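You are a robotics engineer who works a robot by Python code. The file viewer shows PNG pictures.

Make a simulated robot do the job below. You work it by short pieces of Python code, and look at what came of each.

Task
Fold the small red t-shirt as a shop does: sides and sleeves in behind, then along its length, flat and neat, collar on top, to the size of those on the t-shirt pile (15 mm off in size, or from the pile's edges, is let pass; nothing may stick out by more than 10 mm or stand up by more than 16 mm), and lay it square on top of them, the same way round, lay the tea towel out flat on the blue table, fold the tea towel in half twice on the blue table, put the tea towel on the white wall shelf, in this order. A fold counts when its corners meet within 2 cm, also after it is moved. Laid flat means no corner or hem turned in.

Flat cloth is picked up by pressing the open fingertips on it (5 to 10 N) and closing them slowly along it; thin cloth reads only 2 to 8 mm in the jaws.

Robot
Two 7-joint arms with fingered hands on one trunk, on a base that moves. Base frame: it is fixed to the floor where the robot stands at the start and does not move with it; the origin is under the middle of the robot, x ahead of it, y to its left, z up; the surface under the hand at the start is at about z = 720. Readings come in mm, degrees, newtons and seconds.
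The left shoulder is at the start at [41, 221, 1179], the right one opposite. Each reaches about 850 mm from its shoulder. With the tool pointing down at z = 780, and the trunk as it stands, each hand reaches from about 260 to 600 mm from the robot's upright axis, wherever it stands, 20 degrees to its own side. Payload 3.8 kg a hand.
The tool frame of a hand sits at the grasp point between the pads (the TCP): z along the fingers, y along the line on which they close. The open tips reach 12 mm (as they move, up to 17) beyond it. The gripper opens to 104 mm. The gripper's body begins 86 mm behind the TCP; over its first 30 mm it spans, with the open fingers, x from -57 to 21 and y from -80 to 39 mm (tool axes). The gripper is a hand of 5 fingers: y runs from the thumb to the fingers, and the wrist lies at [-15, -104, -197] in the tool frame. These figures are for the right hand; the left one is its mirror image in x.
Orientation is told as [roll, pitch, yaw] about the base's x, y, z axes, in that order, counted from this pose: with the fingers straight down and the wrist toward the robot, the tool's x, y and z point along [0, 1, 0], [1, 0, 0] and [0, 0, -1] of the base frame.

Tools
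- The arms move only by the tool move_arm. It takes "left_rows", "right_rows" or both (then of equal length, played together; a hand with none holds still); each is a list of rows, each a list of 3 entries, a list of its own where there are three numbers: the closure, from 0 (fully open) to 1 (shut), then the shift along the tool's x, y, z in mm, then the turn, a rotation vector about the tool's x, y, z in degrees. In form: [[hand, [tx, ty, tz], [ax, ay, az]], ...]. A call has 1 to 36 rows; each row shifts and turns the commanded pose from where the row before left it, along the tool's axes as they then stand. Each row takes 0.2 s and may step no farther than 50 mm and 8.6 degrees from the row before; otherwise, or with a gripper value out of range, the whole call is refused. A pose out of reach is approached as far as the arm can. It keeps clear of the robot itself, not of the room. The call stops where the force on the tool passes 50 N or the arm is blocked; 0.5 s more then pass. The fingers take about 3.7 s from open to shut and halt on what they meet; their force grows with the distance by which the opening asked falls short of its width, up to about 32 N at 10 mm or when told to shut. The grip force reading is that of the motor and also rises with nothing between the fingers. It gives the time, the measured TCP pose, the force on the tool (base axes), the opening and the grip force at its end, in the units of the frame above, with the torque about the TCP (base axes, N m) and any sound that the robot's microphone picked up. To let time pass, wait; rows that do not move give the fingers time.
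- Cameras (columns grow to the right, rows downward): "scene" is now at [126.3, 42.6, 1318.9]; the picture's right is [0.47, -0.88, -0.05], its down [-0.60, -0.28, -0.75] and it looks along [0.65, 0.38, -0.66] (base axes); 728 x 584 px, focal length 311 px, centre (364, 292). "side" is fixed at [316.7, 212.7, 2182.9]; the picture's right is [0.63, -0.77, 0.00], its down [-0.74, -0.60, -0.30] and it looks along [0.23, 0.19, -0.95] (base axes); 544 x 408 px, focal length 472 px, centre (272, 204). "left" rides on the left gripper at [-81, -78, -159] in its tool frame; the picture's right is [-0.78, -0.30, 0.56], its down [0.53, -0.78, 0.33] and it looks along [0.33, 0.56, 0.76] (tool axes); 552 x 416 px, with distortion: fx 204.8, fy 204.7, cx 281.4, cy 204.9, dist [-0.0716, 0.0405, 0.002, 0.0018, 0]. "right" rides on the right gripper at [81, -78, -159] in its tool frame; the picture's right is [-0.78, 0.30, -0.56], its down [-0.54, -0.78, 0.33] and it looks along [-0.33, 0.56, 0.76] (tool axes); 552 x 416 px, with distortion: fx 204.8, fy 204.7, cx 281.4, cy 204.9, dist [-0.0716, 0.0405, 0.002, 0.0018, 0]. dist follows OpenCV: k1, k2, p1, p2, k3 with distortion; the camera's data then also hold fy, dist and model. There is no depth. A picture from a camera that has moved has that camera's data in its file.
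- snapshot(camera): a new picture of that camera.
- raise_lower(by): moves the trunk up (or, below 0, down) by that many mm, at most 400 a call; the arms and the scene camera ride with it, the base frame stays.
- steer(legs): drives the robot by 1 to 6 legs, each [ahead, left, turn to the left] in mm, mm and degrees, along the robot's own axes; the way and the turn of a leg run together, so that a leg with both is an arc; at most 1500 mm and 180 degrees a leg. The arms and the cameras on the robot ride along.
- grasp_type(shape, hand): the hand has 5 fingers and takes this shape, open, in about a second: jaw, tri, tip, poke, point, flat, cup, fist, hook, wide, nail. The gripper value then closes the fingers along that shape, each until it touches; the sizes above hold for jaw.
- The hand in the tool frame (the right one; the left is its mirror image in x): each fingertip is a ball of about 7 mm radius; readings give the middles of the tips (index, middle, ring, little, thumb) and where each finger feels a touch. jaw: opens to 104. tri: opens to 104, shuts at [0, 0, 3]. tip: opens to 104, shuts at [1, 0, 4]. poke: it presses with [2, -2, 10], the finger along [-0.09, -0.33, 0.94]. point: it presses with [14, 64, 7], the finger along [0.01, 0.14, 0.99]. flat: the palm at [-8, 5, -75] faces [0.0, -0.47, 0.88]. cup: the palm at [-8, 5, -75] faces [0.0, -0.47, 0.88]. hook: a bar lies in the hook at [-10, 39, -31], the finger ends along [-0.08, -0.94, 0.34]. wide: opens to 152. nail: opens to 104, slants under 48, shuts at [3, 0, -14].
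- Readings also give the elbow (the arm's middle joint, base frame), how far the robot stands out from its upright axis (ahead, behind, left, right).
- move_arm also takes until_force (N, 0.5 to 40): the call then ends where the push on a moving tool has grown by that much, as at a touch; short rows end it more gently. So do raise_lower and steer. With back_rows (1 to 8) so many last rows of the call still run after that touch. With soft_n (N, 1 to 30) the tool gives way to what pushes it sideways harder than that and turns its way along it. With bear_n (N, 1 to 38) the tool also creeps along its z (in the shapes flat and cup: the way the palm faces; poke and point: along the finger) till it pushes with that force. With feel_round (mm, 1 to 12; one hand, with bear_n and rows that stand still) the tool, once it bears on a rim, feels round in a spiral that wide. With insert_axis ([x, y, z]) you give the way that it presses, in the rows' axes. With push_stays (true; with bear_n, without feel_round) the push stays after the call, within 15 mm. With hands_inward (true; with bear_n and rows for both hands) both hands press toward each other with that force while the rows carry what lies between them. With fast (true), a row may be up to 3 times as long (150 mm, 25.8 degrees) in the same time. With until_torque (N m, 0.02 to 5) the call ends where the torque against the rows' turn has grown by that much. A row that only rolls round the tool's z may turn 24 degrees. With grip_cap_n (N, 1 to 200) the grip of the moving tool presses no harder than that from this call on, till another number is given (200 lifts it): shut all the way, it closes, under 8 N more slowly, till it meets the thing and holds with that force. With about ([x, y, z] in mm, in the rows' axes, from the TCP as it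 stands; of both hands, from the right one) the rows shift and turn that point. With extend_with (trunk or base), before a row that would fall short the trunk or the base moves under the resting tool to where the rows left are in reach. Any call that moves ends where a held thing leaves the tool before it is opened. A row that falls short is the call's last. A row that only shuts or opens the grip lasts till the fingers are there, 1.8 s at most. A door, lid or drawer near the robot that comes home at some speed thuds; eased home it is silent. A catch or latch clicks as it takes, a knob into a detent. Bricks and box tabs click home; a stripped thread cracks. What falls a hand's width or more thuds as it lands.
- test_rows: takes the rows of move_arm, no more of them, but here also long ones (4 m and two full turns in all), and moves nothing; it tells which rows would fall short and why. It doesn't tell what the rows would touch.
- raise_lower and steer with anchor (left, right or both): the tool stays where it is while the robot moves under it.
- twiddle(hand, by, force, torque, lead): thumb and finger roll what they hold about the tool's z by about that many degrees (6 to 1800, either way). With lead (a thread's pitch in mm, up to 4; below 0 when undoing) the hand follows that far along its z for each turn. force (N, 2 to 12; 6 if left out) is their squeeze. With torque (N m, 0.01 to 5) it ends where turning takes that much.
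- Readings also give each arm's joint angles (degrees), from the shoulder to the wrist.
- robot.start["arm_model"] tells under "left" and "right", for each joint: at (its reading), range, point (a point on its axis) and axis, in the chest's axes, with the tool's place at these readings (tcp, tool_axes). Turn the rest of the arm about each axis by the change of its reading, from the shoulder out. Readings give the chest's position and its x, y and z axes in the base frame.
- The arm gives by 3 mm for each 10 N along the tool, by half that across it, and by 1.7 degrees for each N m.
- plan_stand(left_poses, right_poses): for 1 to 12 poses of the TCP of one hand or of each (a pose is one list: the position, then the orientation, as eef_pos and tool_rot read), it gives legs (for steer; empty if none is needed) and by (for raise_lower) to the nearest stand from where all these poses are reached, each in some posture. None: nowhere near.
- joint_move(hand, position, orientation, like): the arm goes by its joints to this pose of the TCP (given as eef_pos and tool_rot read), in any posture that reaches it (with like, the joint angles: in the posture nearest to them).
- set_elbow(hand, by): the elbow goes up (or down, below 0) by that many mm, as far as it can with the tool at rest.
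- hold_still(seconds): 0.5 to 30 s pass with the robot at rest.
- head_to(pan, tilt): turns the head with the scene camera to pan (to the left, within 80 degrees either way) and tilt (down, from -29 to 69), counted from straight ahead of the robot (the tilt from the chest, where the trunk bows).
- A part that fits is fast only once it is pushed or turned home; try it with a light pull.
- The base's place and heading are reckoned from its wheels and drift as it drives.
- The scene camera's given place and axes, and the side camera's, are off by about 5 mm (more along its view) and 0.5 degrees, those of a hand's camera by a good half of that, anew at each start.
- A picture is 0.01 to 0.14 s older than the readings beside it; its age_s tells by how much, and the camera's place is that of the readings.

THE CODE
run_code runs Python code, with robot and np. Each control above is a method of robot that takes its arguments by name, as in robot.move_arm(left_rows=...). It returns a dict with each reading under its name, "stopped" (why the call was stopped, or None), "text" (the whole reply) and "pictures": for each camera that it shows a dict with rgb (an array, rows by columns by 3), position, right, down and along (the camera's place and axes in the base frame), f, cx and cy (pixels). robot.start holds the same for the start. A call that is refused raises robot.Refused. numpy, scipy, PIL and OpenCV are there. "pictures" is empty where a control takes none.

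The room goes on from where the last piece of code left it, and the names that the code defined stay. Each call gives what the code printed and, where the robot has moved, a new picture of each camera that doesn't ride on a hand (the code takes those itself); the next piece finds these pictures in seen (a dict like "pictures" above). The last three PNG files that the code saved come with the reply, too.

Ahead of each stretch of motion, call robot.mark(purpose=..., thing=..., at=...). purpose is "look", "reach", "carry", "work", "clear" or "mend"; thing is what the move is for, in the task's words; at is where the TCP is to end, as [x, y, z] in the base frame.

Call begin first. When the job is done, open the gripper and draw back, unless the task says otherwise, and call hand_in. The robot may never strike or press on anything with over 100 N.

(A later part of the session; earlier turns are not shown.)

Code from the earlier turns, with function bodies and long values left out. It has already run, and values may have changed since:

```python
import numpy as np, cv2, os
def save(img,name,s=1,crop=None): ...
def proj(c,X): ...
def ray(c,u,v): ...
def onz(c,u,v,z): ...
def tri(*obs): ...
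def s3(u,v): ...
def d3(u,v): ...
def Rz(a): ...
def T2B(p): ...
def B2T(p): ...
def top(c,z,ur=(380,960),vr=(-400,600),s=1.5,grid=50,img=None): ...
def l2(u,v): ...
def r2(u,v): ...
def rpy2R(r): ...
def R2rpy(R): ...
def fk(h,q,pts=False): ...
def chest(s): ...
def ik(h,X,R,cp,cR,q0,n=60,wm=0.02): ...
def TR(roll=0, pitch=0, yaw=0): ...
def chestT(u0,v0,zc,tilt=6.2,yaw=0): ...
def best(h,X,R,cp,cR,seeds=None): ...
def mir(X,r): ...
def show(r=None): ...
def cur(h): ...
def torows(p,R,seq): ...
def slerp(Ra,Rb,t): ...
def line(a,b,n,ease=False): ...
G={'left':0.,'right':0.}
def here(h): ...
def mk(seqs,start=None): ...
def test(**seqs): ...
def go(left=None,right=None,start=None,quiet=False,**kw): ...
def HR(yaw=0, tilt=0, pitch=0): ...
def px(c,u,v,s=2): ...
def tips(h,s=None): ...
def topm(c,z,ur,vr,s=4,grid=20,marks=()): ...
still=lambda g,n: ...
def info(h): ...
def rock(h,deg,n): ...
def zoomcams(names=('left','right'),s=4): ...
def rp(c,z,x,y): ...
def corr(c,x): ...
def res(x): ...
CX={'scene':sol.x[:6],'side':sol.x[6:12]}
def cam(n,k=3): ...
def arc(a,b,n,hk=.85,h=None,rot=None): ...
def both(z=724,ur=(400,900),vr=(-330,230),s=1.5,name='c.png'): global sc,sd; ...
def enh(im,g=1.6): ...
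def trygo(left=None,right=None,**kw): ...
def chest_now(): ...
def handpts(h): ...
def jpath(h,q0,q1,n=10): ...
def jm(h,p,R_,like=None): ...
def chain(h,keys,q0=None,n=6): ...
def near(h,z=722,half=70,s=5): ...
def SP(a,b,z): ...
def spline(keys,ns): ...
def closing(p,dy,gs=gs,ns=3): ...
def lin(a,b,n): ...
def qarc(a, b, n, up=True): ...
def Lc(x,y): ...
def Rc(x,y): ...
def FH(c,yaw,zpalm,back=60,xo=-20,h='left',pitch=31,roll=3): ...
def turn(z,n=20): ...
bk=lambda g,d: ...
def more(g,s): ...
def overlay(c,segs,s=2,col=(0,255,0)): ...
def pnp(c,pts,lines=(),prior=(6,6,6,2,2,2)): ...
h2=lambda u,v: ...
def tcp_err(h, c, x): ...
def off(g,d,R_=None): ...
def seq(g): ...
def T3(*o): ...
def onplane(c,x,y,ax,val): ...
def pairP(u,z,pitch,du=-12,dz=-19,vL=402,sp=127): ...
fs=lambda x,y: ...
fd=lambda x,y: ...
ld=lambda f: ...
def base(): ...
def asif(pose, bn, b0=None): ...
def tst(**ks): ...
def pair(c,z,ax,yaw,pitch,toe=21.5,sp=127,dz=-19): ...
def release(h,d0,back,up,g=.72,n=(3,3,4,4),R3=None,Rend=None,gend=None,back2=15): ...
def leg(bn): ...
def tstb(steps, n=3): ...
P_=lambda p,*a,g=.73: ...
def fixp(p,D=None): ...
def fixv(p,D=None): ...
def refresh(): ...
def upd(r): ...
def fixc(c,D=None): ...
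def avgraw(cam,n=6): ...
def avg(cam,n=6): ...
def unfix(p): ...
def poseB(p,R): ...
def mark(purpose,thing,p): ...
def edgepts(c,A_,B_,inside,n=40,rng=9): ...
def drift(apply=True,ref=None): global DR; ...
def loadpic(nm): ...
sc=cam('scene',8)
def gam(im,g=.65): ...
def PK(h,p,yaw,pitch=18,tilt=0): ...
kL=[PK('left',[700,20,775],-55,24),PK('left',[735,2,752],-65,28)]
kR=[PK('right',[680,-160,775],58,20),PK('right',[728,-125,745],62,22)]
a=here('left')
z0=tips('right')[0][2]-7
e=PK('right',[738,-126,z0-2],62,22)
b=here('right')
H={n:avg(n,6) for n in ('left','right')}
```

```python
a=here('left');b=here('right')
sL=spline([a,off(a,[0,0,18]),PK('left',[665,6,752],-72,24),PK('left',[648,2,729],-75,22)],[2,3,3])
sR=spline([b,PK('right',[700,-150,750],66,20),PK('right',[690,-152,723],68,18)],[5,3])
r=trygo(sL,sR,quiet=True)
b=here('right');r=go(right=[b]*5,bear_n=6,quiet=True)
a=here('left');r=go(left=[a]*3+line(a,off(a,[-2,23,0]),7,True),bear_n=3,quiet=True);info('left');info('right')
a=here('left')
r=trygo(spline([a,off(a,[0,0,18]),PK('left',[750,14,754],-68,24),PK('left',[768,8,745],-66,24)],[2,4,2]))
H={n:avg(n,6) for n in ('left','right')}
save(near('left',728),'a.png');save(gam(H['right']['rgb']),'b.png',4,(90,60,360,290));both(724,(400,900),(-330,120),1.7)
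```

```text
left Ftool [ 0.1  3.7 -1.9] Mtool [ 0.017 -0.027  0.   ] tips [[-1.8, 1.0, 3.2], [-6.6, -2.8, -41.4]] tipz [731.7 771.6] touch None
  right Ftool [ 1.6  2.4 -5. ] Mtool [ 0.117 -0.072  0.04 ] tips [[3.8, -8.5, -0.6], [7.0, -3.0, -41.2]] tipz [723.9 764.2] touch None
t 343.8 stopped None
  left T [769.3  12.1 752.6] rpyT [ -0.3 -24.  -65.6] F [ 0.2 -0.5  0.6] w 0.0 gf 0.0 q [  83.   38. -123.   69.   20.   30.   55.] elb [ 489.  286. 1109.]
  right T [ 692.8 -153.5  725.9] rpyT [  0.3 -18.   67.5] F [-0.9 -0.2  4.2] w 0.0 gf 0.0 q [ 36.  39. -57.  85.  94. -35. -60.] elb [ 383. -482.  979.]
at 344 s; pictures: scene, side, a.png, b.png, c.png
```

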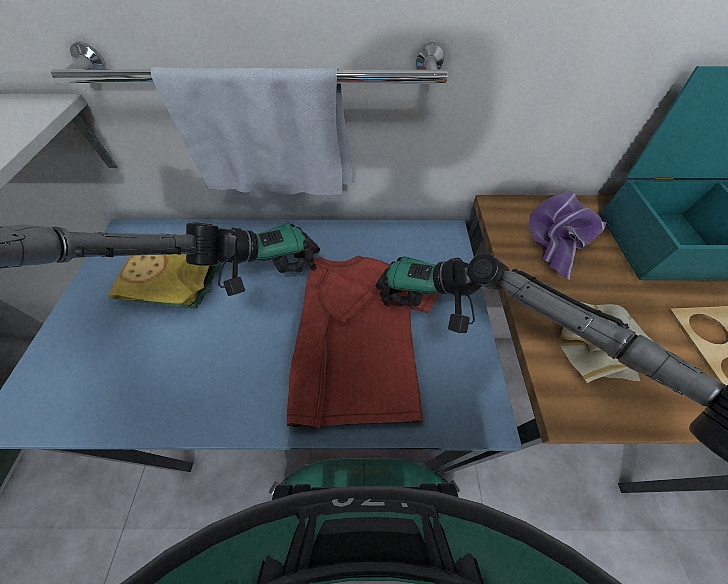

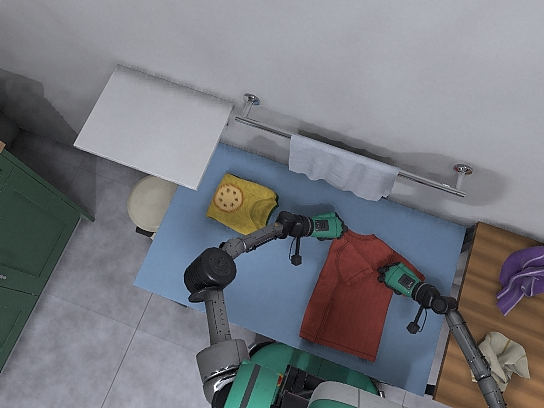

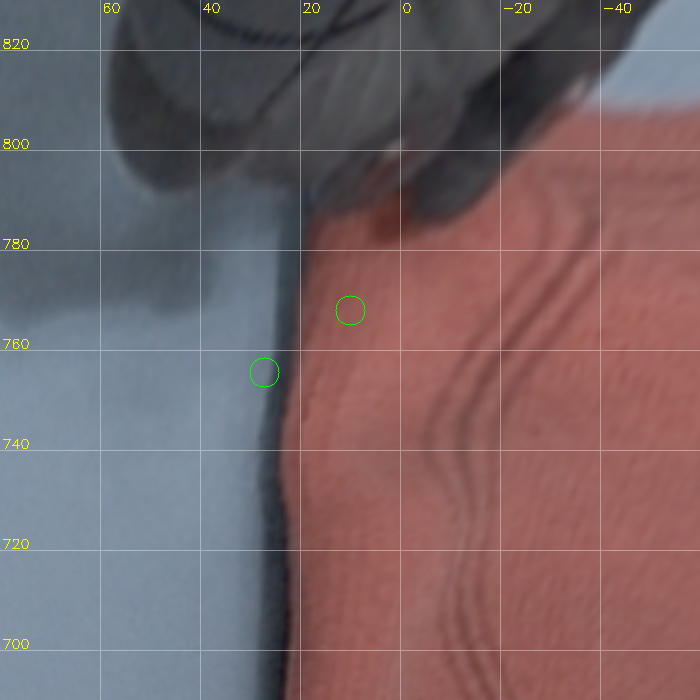

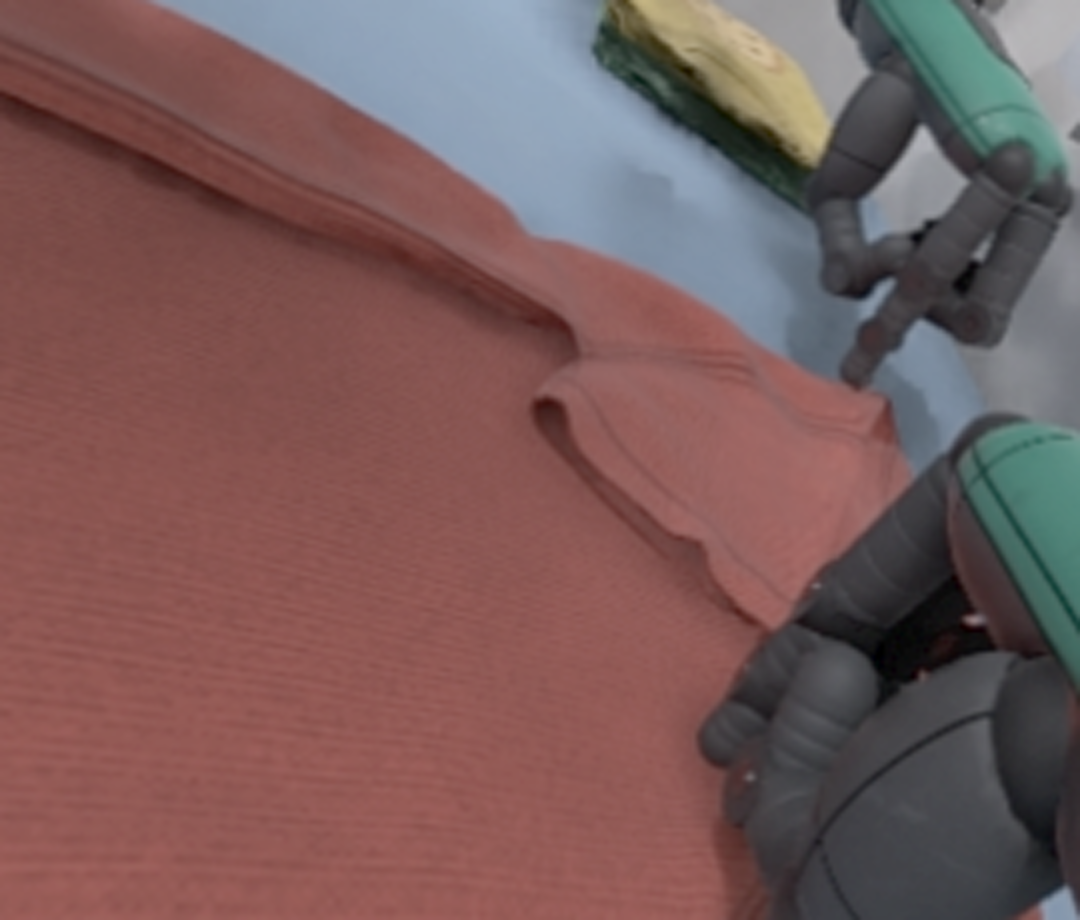

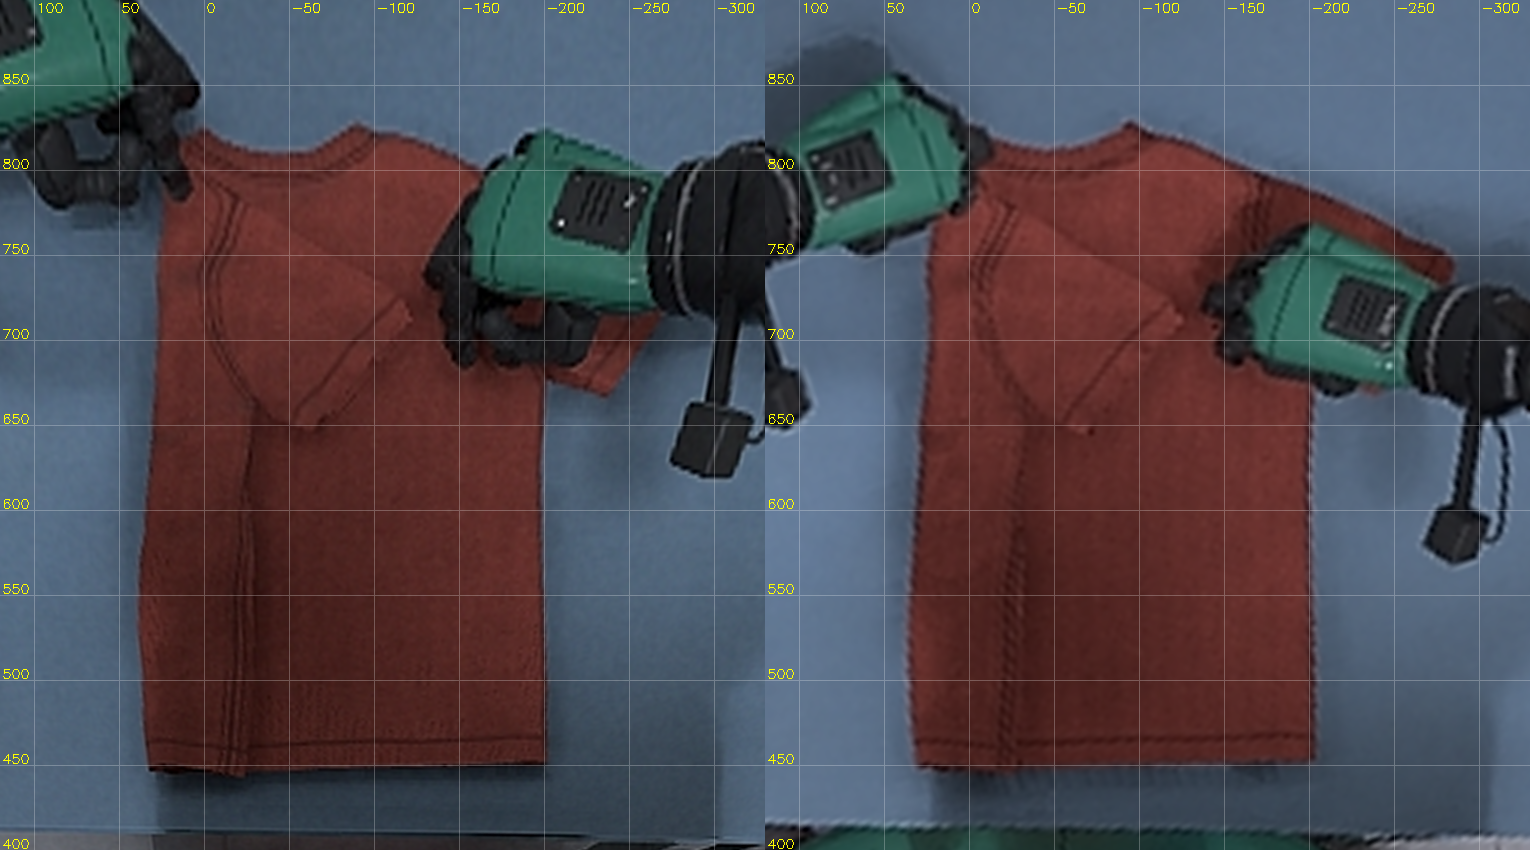

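```python
r=go(left=lin(here('left'),PK('left',[772,0,730],-66,24),2),quiet=True)
a=here('left');r=go(left=[a]*3+line(a,off(a,[5,25,0]),8,True),bear_n=3,quiet=True);info('left');info('right')
a=here('left');b=here('right')
r=trygo(spline([a,off(a,[0,0,18]),P_([640,60,815],-45,0,10,g=0)],[2,5]),spline([b,off(b,[0,0,18]),P_([660,-270,815],35,12,8,g=0)],[2,5]))
H={n:avg(n,6) for n in ('left','right')}
save(gam(H['left']['rgb']),'a.png',2);save(gam(H['right']['rgb']),'b.png',2);drift();both(724,(400,900),(-330,120),1.7)
```

```text
left Ftool [-1.   3.4 -2.2] Mtool [ 0.034 -0.029 -0.024] tips [[-2.2, 0.7, 1.8], [-6.6, -2.8, -41.4]] tipz [732.9 770.9] touch None
  right Ftool [ 0.8  2.1 -4.3] Mtool [ 0.058 -0.057  0.034] tips [[4.7, -6.8, 0.5], [7.0, -3.0, -41.2]] tipz [723.5 764.4] touch None
t 349.5 stopped None
  left T [640.1  60.  814.1] rpyT [  0.2  -9.8 -45. ] F [ 0.6 -0.3  0. ] w 0.0 gf 0.1 q [ 107.   65. -139.  121.   21.  -15.   61.] elb [ 399.  381. 1187.]
  right T [ 660.1 -271.2  812.6] rpyT [11.7 -7.6 35.1] F [-0.2  0.3  0.3] w 0.0 gf 0.1 q [ 32.  67. -51. 112.  72. -33.   2.] elb [ 325. -575. 1066.]
drift [-4.8  -4.47 -0.43] n 96 mad 1.46
at 349 s; pictures: scene, side, a.png, b.png, c.png
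```

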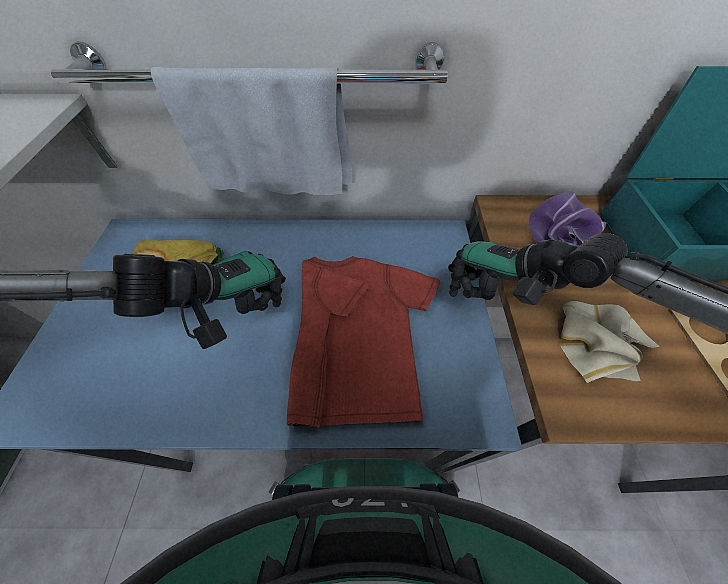

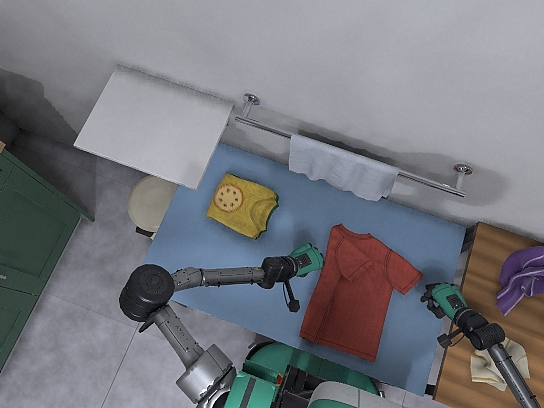

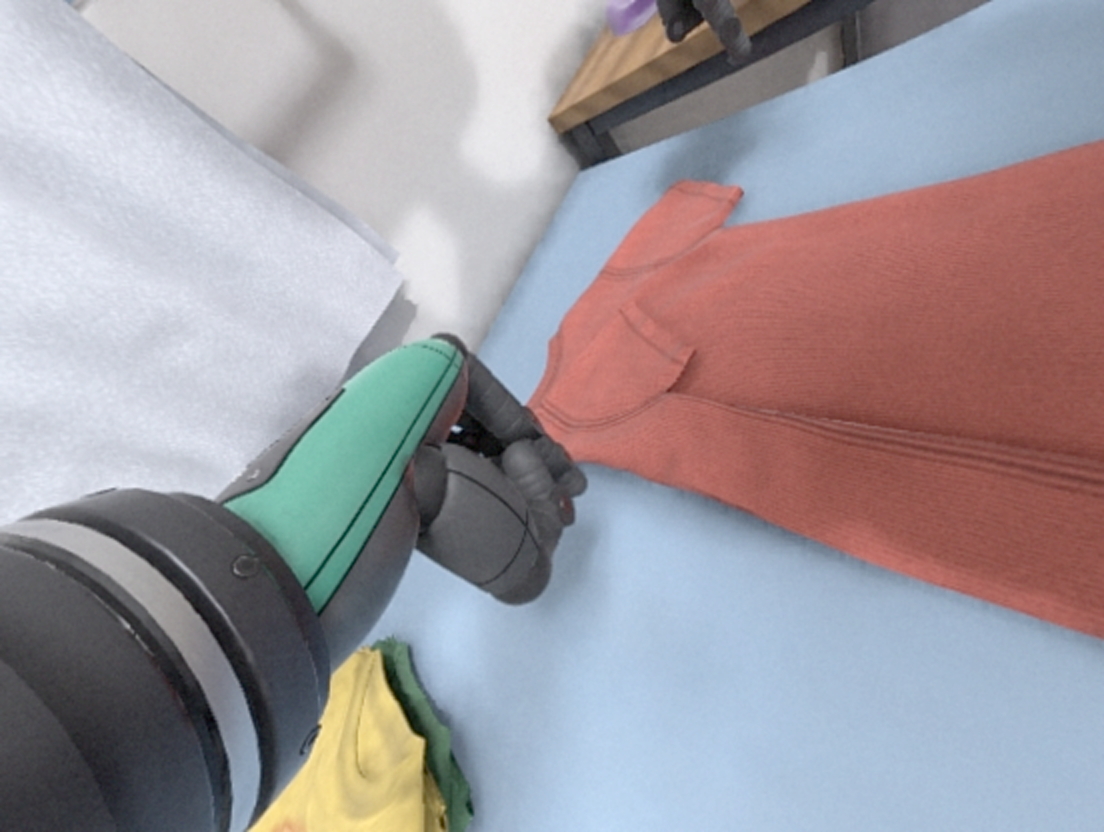

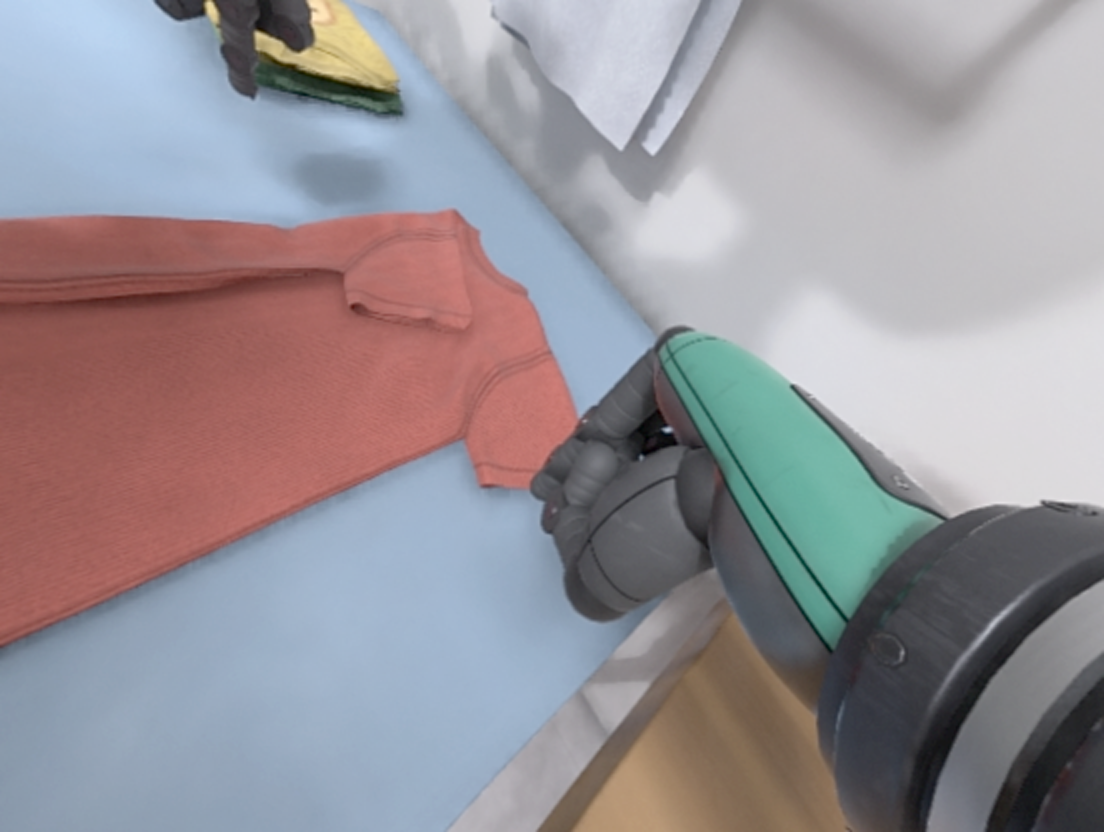

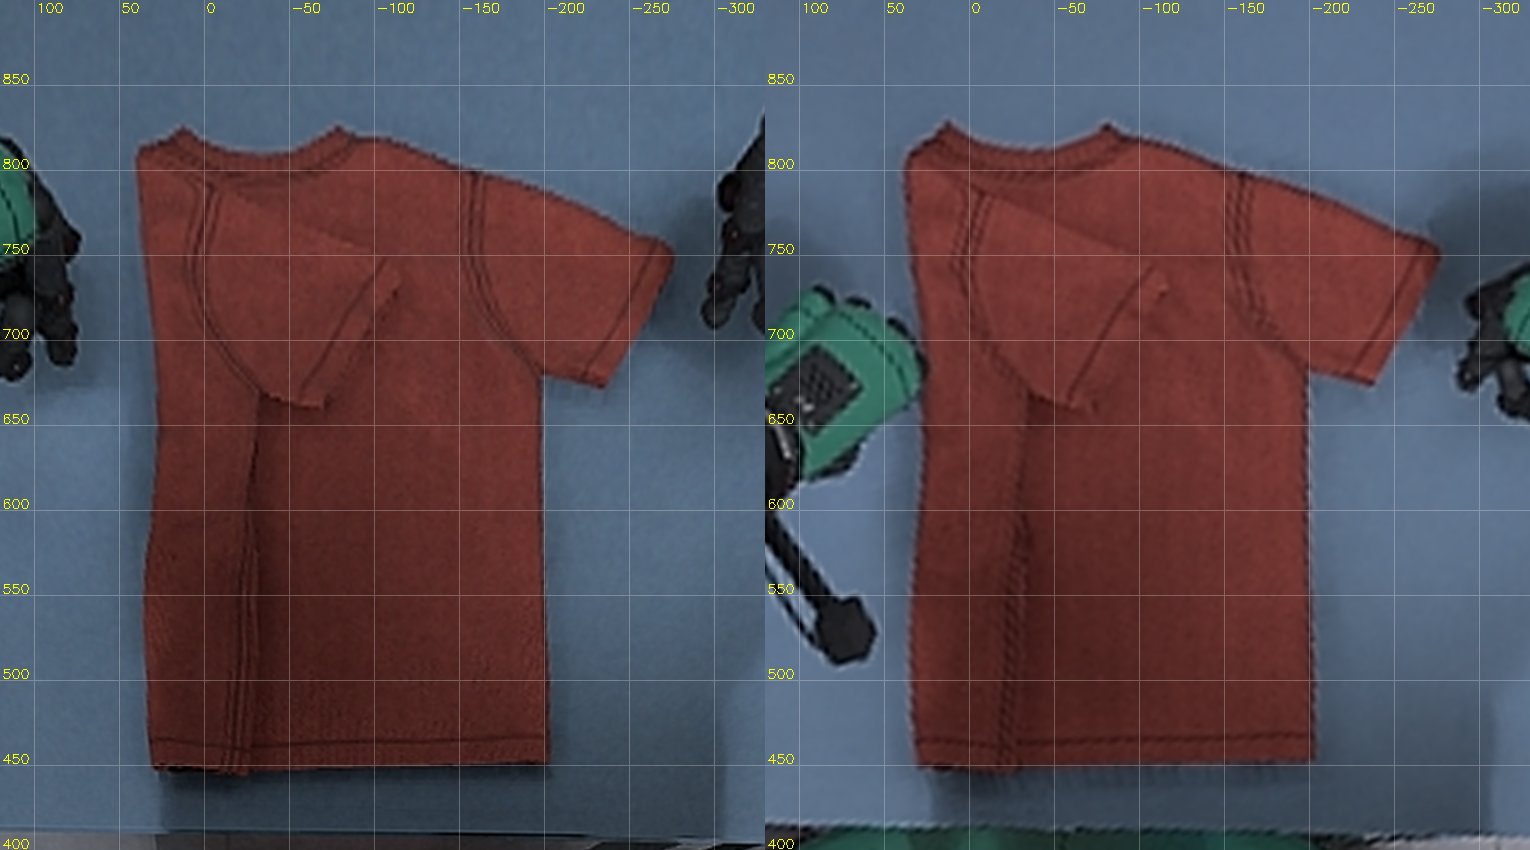

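```python
import linecache, inspect
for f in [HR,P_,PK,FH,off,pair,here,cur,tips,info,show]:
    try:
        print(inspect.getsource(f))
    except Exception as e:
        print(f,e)
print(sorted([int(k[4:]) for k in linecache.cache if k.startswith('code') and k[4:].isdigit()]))
both(724,(400,900),(-330,230),1.5)
save(sc['rgb'],'a.png',1.5)
```

```text
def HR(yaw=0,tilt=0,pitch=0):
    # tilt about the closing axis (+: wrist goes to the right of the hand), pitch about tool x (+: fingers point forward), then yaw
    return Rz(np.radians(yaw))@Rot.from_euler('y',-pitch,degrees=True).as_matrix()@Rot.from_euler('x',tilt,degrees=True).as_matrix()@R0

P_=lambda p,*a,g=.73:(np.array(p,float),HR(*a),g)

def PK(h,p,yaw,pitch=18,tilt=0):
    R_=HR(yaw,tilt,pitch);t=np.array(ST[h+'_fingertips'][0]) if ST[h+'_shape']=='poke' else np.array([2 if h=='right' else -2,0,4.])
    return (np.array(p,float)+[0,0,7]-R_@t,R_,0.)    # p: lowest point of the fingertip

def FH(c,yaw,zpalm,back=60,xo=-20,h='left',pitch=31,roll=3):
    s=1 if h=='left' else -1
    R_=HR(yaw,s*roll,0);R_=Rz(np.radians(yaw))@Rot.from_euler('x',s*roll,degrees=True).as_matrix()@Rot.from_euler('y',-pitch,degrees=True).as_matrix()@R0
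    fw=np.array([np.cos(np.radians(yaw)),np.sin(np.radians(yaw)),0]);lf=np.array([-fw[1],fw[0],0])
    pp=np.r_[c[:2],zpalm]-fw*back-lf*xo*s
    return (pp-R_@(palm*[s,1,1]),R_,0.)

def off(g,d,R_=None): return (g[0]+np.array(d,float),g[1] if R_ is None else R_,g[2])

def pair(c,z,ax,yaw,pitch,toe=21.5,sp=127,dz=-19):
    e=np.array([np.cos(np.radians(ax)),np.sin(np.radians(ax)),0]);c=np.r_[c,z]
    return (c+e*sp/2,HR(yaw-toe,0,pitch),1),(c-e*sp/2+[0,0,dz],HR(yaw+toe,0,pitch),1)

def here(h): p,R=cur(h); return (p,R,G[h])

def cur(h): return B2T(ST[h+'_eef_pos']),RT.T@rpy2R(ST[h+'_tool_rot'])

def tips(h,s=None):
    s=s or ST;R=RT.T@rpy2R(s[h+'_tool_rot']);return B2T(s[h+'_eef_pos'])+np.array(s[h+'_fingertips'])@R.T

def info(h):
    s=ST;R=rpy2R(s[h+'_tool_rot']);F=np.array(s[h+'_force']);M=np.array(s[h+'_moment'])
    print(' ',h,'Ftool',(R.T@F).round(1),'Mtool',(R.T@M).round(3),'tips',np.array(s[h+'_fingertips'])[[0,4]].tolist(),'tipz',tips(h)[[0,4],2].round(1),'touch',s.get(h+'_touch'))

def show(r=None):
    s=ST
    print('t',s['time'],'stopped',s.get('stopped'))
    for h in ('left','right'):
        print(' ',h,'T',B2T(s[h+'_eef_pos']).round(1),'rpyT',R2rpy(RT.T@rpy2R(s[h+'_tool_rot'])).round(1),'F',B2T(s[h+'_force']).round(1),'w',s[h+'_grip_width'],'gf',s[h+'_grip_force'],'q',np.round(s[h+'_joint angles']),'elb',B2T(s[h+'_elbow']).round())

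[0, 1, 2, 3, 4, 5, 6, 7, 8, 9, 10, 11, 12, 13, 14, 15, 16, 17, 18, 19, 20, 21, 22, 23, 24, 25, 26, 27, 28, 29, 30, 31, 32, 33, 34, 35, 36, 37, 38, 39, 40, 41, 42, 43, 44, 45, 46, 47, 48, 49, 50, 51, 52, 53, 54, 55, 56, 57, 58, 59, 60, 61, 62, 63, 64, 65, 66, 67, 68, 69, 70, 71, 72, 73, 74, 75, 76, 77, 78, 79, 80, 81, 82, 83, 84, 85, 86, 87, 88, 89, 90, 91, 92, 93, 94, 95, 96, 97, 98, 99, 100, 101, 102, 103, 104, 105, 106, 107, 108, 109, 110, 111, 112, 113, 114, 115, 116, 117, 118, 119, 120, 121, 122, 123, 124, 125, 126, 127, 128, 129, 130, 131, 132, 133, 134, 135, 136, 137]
at 349 s; pictures: c.png, a.png
```

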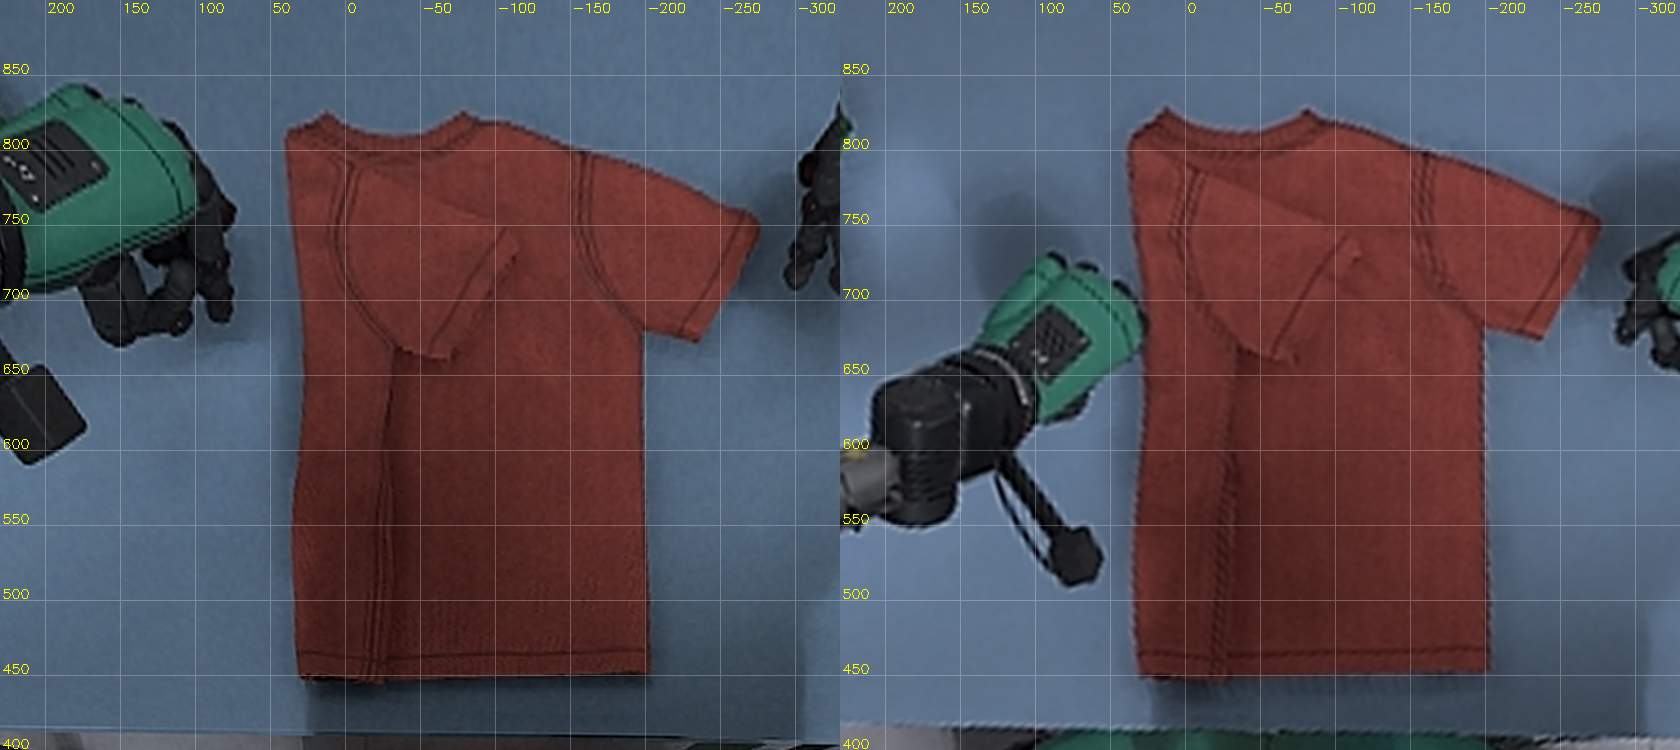

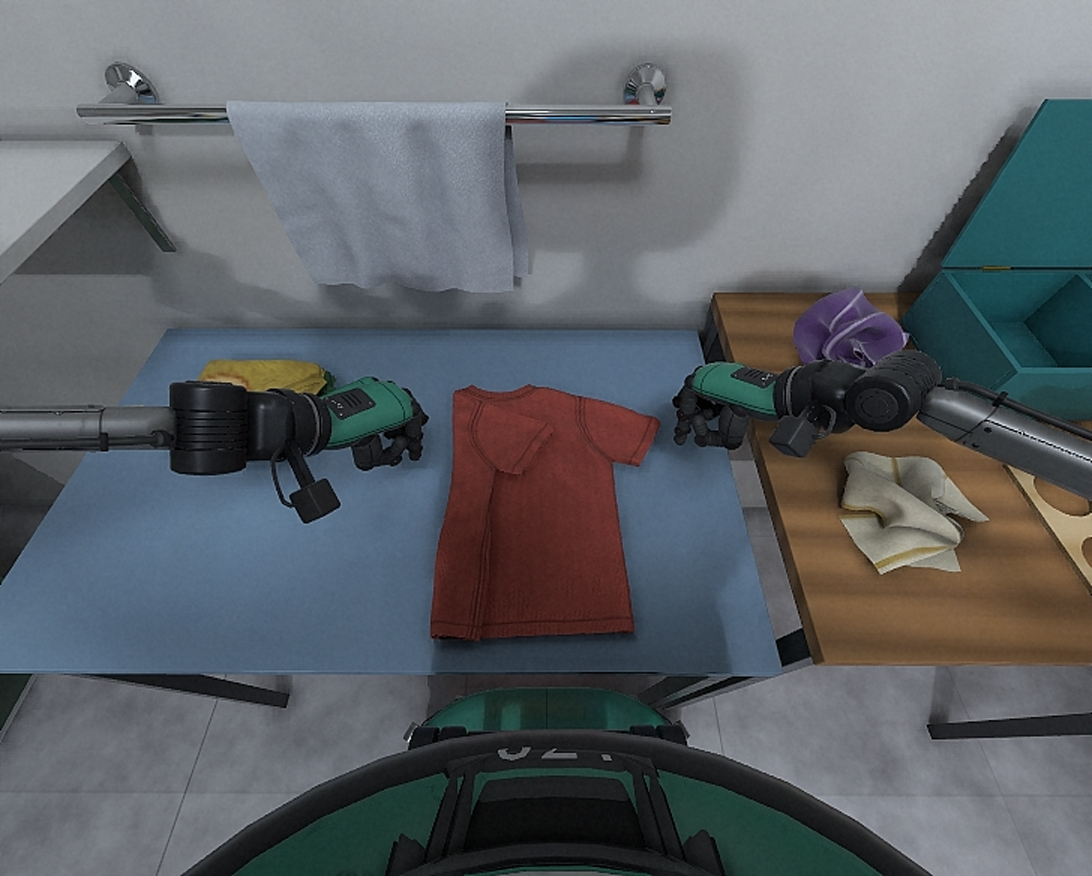

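```python
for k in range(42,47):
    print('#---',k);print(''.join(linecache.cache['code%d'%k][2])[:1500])
s0=robot.start['pictures'];print(s0.keys())
c0s=corr(s0['scene'],CX['scene']);c0d=corr(s0['side'],CX['side']) if 'side' in CX else s0['side']
save(np.hstack([enh(top(c0d,724,(400,900),(-330,500),1.8),1.2)]),'a.png')
save(enh(top(cam('scene',8),724,(420,860),(-300,80),3,20),1.4),'b.png')
```

```text
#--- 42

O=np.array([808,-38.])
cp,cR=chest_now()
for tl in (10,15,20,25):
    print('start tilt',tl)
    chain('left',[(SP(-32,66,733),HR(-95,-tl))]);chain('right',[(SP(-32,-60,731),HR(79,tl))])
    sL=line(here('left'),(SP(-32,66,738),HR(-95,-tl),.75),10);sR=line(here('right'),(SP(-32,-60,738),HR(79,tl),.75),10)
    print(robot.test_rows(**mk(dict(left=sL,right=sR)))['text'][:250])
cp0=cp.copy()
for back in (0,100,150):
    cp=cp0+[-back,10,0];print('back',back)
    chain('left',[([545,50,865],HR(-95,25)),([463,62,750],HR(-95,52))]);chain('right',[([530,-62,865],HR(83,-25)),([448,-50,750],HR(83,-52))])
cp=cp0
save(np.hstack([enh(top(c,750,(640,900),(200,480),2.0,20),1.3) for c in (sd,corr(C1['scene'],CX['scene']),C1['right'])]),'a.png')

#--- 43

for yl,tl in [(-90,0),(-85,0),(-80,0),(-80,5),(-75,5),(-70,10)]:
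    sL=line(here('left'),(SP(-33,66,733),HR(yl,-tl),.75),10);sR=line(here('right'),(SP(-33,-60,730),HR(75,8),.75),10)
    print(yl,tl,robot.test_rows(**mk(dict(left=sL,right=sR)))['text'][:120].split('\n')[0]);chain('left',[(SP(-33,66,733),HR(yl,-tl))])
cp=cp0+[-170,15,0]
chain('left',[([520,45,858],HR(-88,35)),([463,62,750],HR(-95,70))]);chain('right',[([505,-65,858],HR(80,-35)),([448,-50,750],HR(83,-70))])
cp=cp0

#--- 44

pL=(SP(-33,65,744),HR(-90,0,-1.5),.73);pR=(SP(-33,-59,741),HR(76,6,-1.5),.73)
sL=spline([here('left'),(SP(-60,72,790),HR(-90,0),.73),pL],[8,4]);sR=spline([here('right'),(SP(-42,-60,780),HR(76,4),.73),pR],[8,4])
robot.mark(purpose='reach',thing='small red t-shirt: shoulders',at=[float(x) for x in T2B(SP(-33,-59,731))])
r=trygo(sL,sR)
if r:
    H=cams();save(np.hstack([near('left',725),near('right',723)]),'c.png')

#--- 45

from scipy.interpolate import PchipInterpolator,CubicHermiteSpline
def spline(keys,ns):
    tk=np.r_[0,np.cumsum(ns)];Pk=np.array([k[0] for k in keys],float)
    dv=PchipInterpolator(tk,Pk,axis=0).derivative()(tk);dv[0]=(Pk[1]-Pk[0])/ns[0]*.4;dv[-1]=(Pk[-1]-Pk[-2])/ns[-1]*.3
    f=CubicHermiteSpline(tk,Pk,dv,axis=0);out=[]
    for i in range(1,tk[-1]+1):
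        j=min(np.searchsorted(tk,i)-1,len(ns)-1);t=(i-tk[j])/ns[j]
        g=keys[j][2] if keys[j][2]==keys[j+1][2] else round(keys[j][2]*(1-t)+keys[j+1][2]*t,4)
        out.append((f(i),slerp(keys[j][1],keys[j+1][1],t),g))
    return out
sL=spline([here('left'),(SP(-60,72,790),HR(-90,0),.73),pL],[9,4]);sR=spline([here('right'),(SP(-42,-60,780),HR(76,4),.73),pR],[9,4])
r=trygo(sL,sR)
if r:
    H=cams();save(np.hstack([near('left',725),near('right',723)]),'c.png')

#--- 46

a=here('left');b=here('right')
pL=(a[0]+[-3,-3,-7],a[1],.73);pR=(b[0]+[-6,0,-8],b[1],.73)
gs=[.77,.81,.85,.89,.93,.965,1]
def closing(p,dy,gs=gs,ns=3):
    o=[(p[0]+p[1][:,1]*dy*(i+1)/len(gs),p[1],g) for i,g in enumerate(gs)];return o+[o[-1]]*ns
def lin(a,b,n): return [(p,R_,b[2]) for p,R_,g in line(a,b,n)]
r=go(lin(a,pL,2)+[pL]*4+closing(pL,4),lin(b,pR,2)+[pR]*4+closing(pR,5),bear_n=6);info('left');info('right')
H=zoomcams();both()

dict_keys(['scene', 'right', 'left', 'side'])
at 349 s; pictures: a.png, b.png
```

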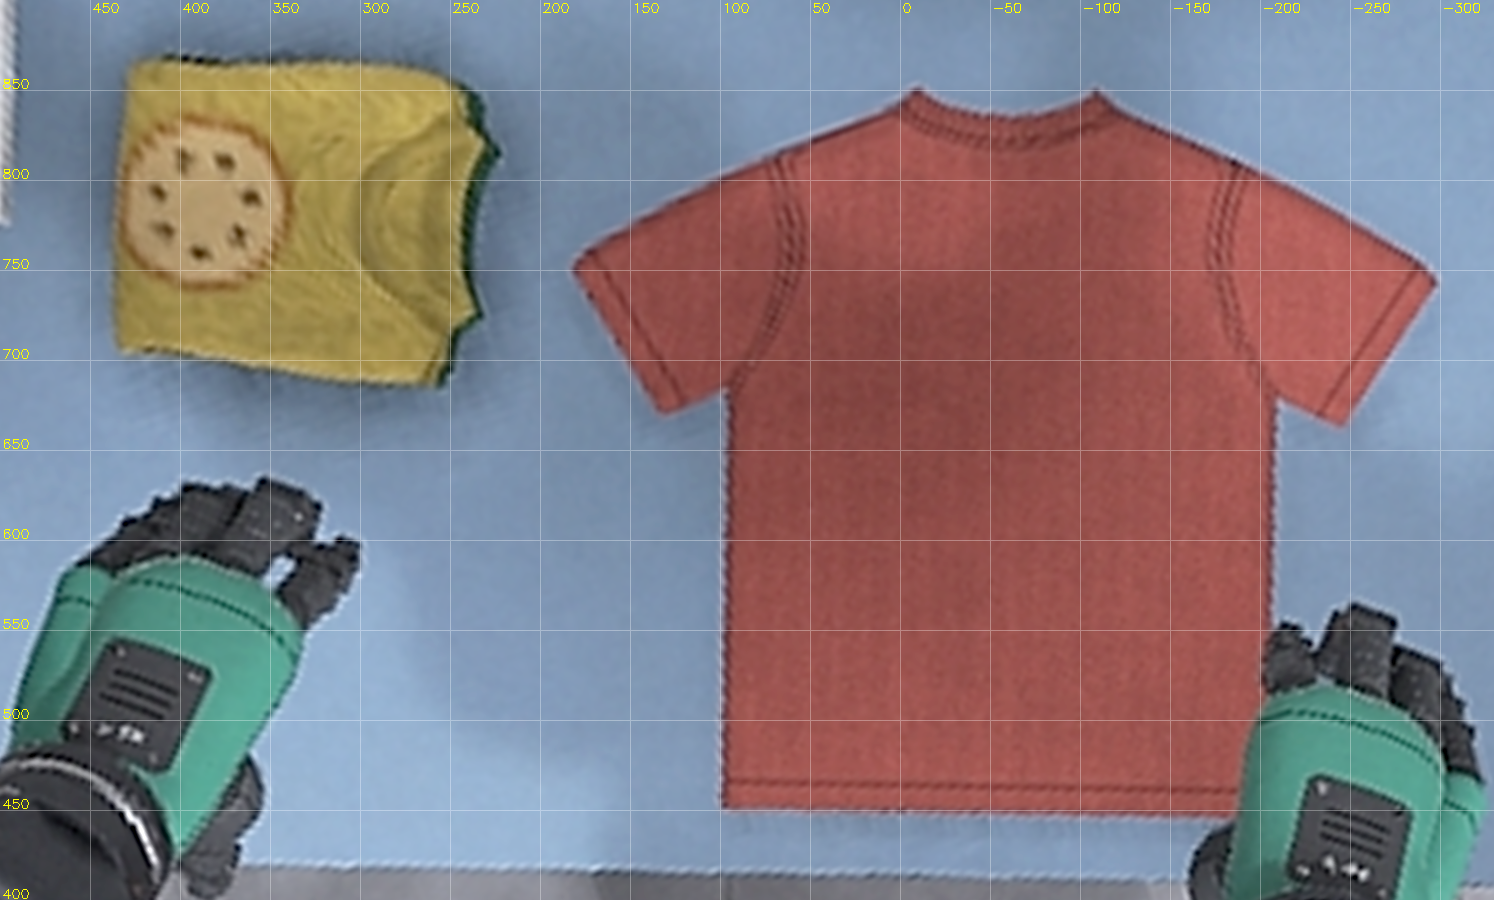

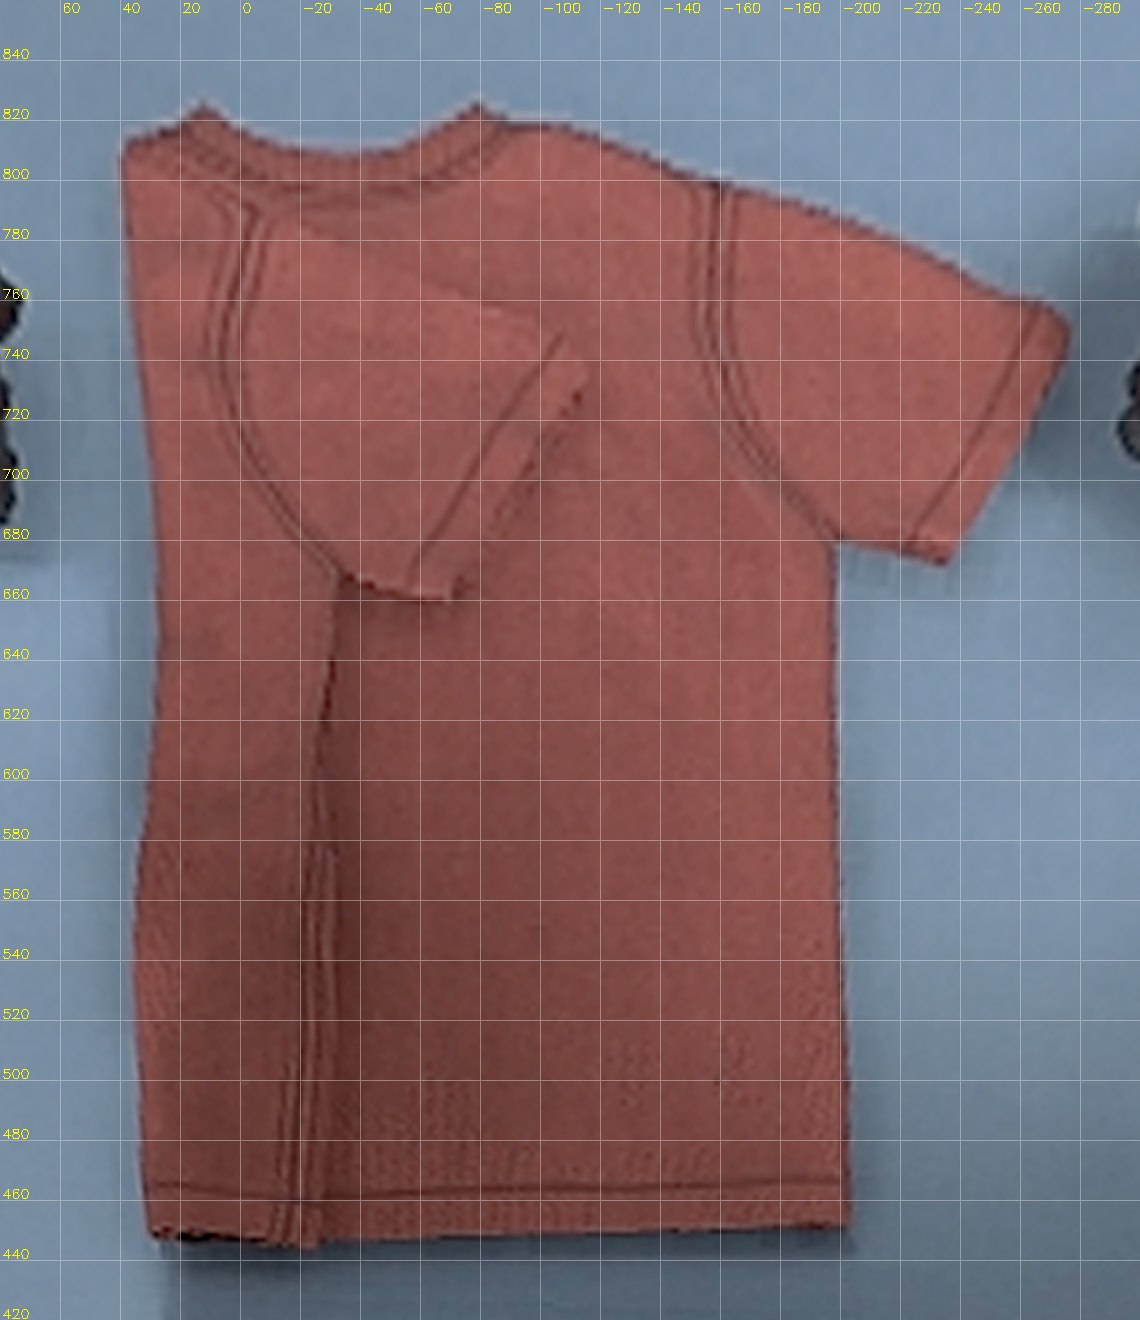

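```python
H={n:avg(n,8) for n in ('left','right')}
save(enh(H['left']['rgb'],1.5),'a.png',2.5);save(enh(H['right']['rgb'],1.5),'b.png',2.5)
sc=cam('scene',12)
save(enh(sc['rgb'],2.0),'c.png',7,(280,240,460,340))
```

```text
at 349 s; pictures: a.png, b.png, c.png
```

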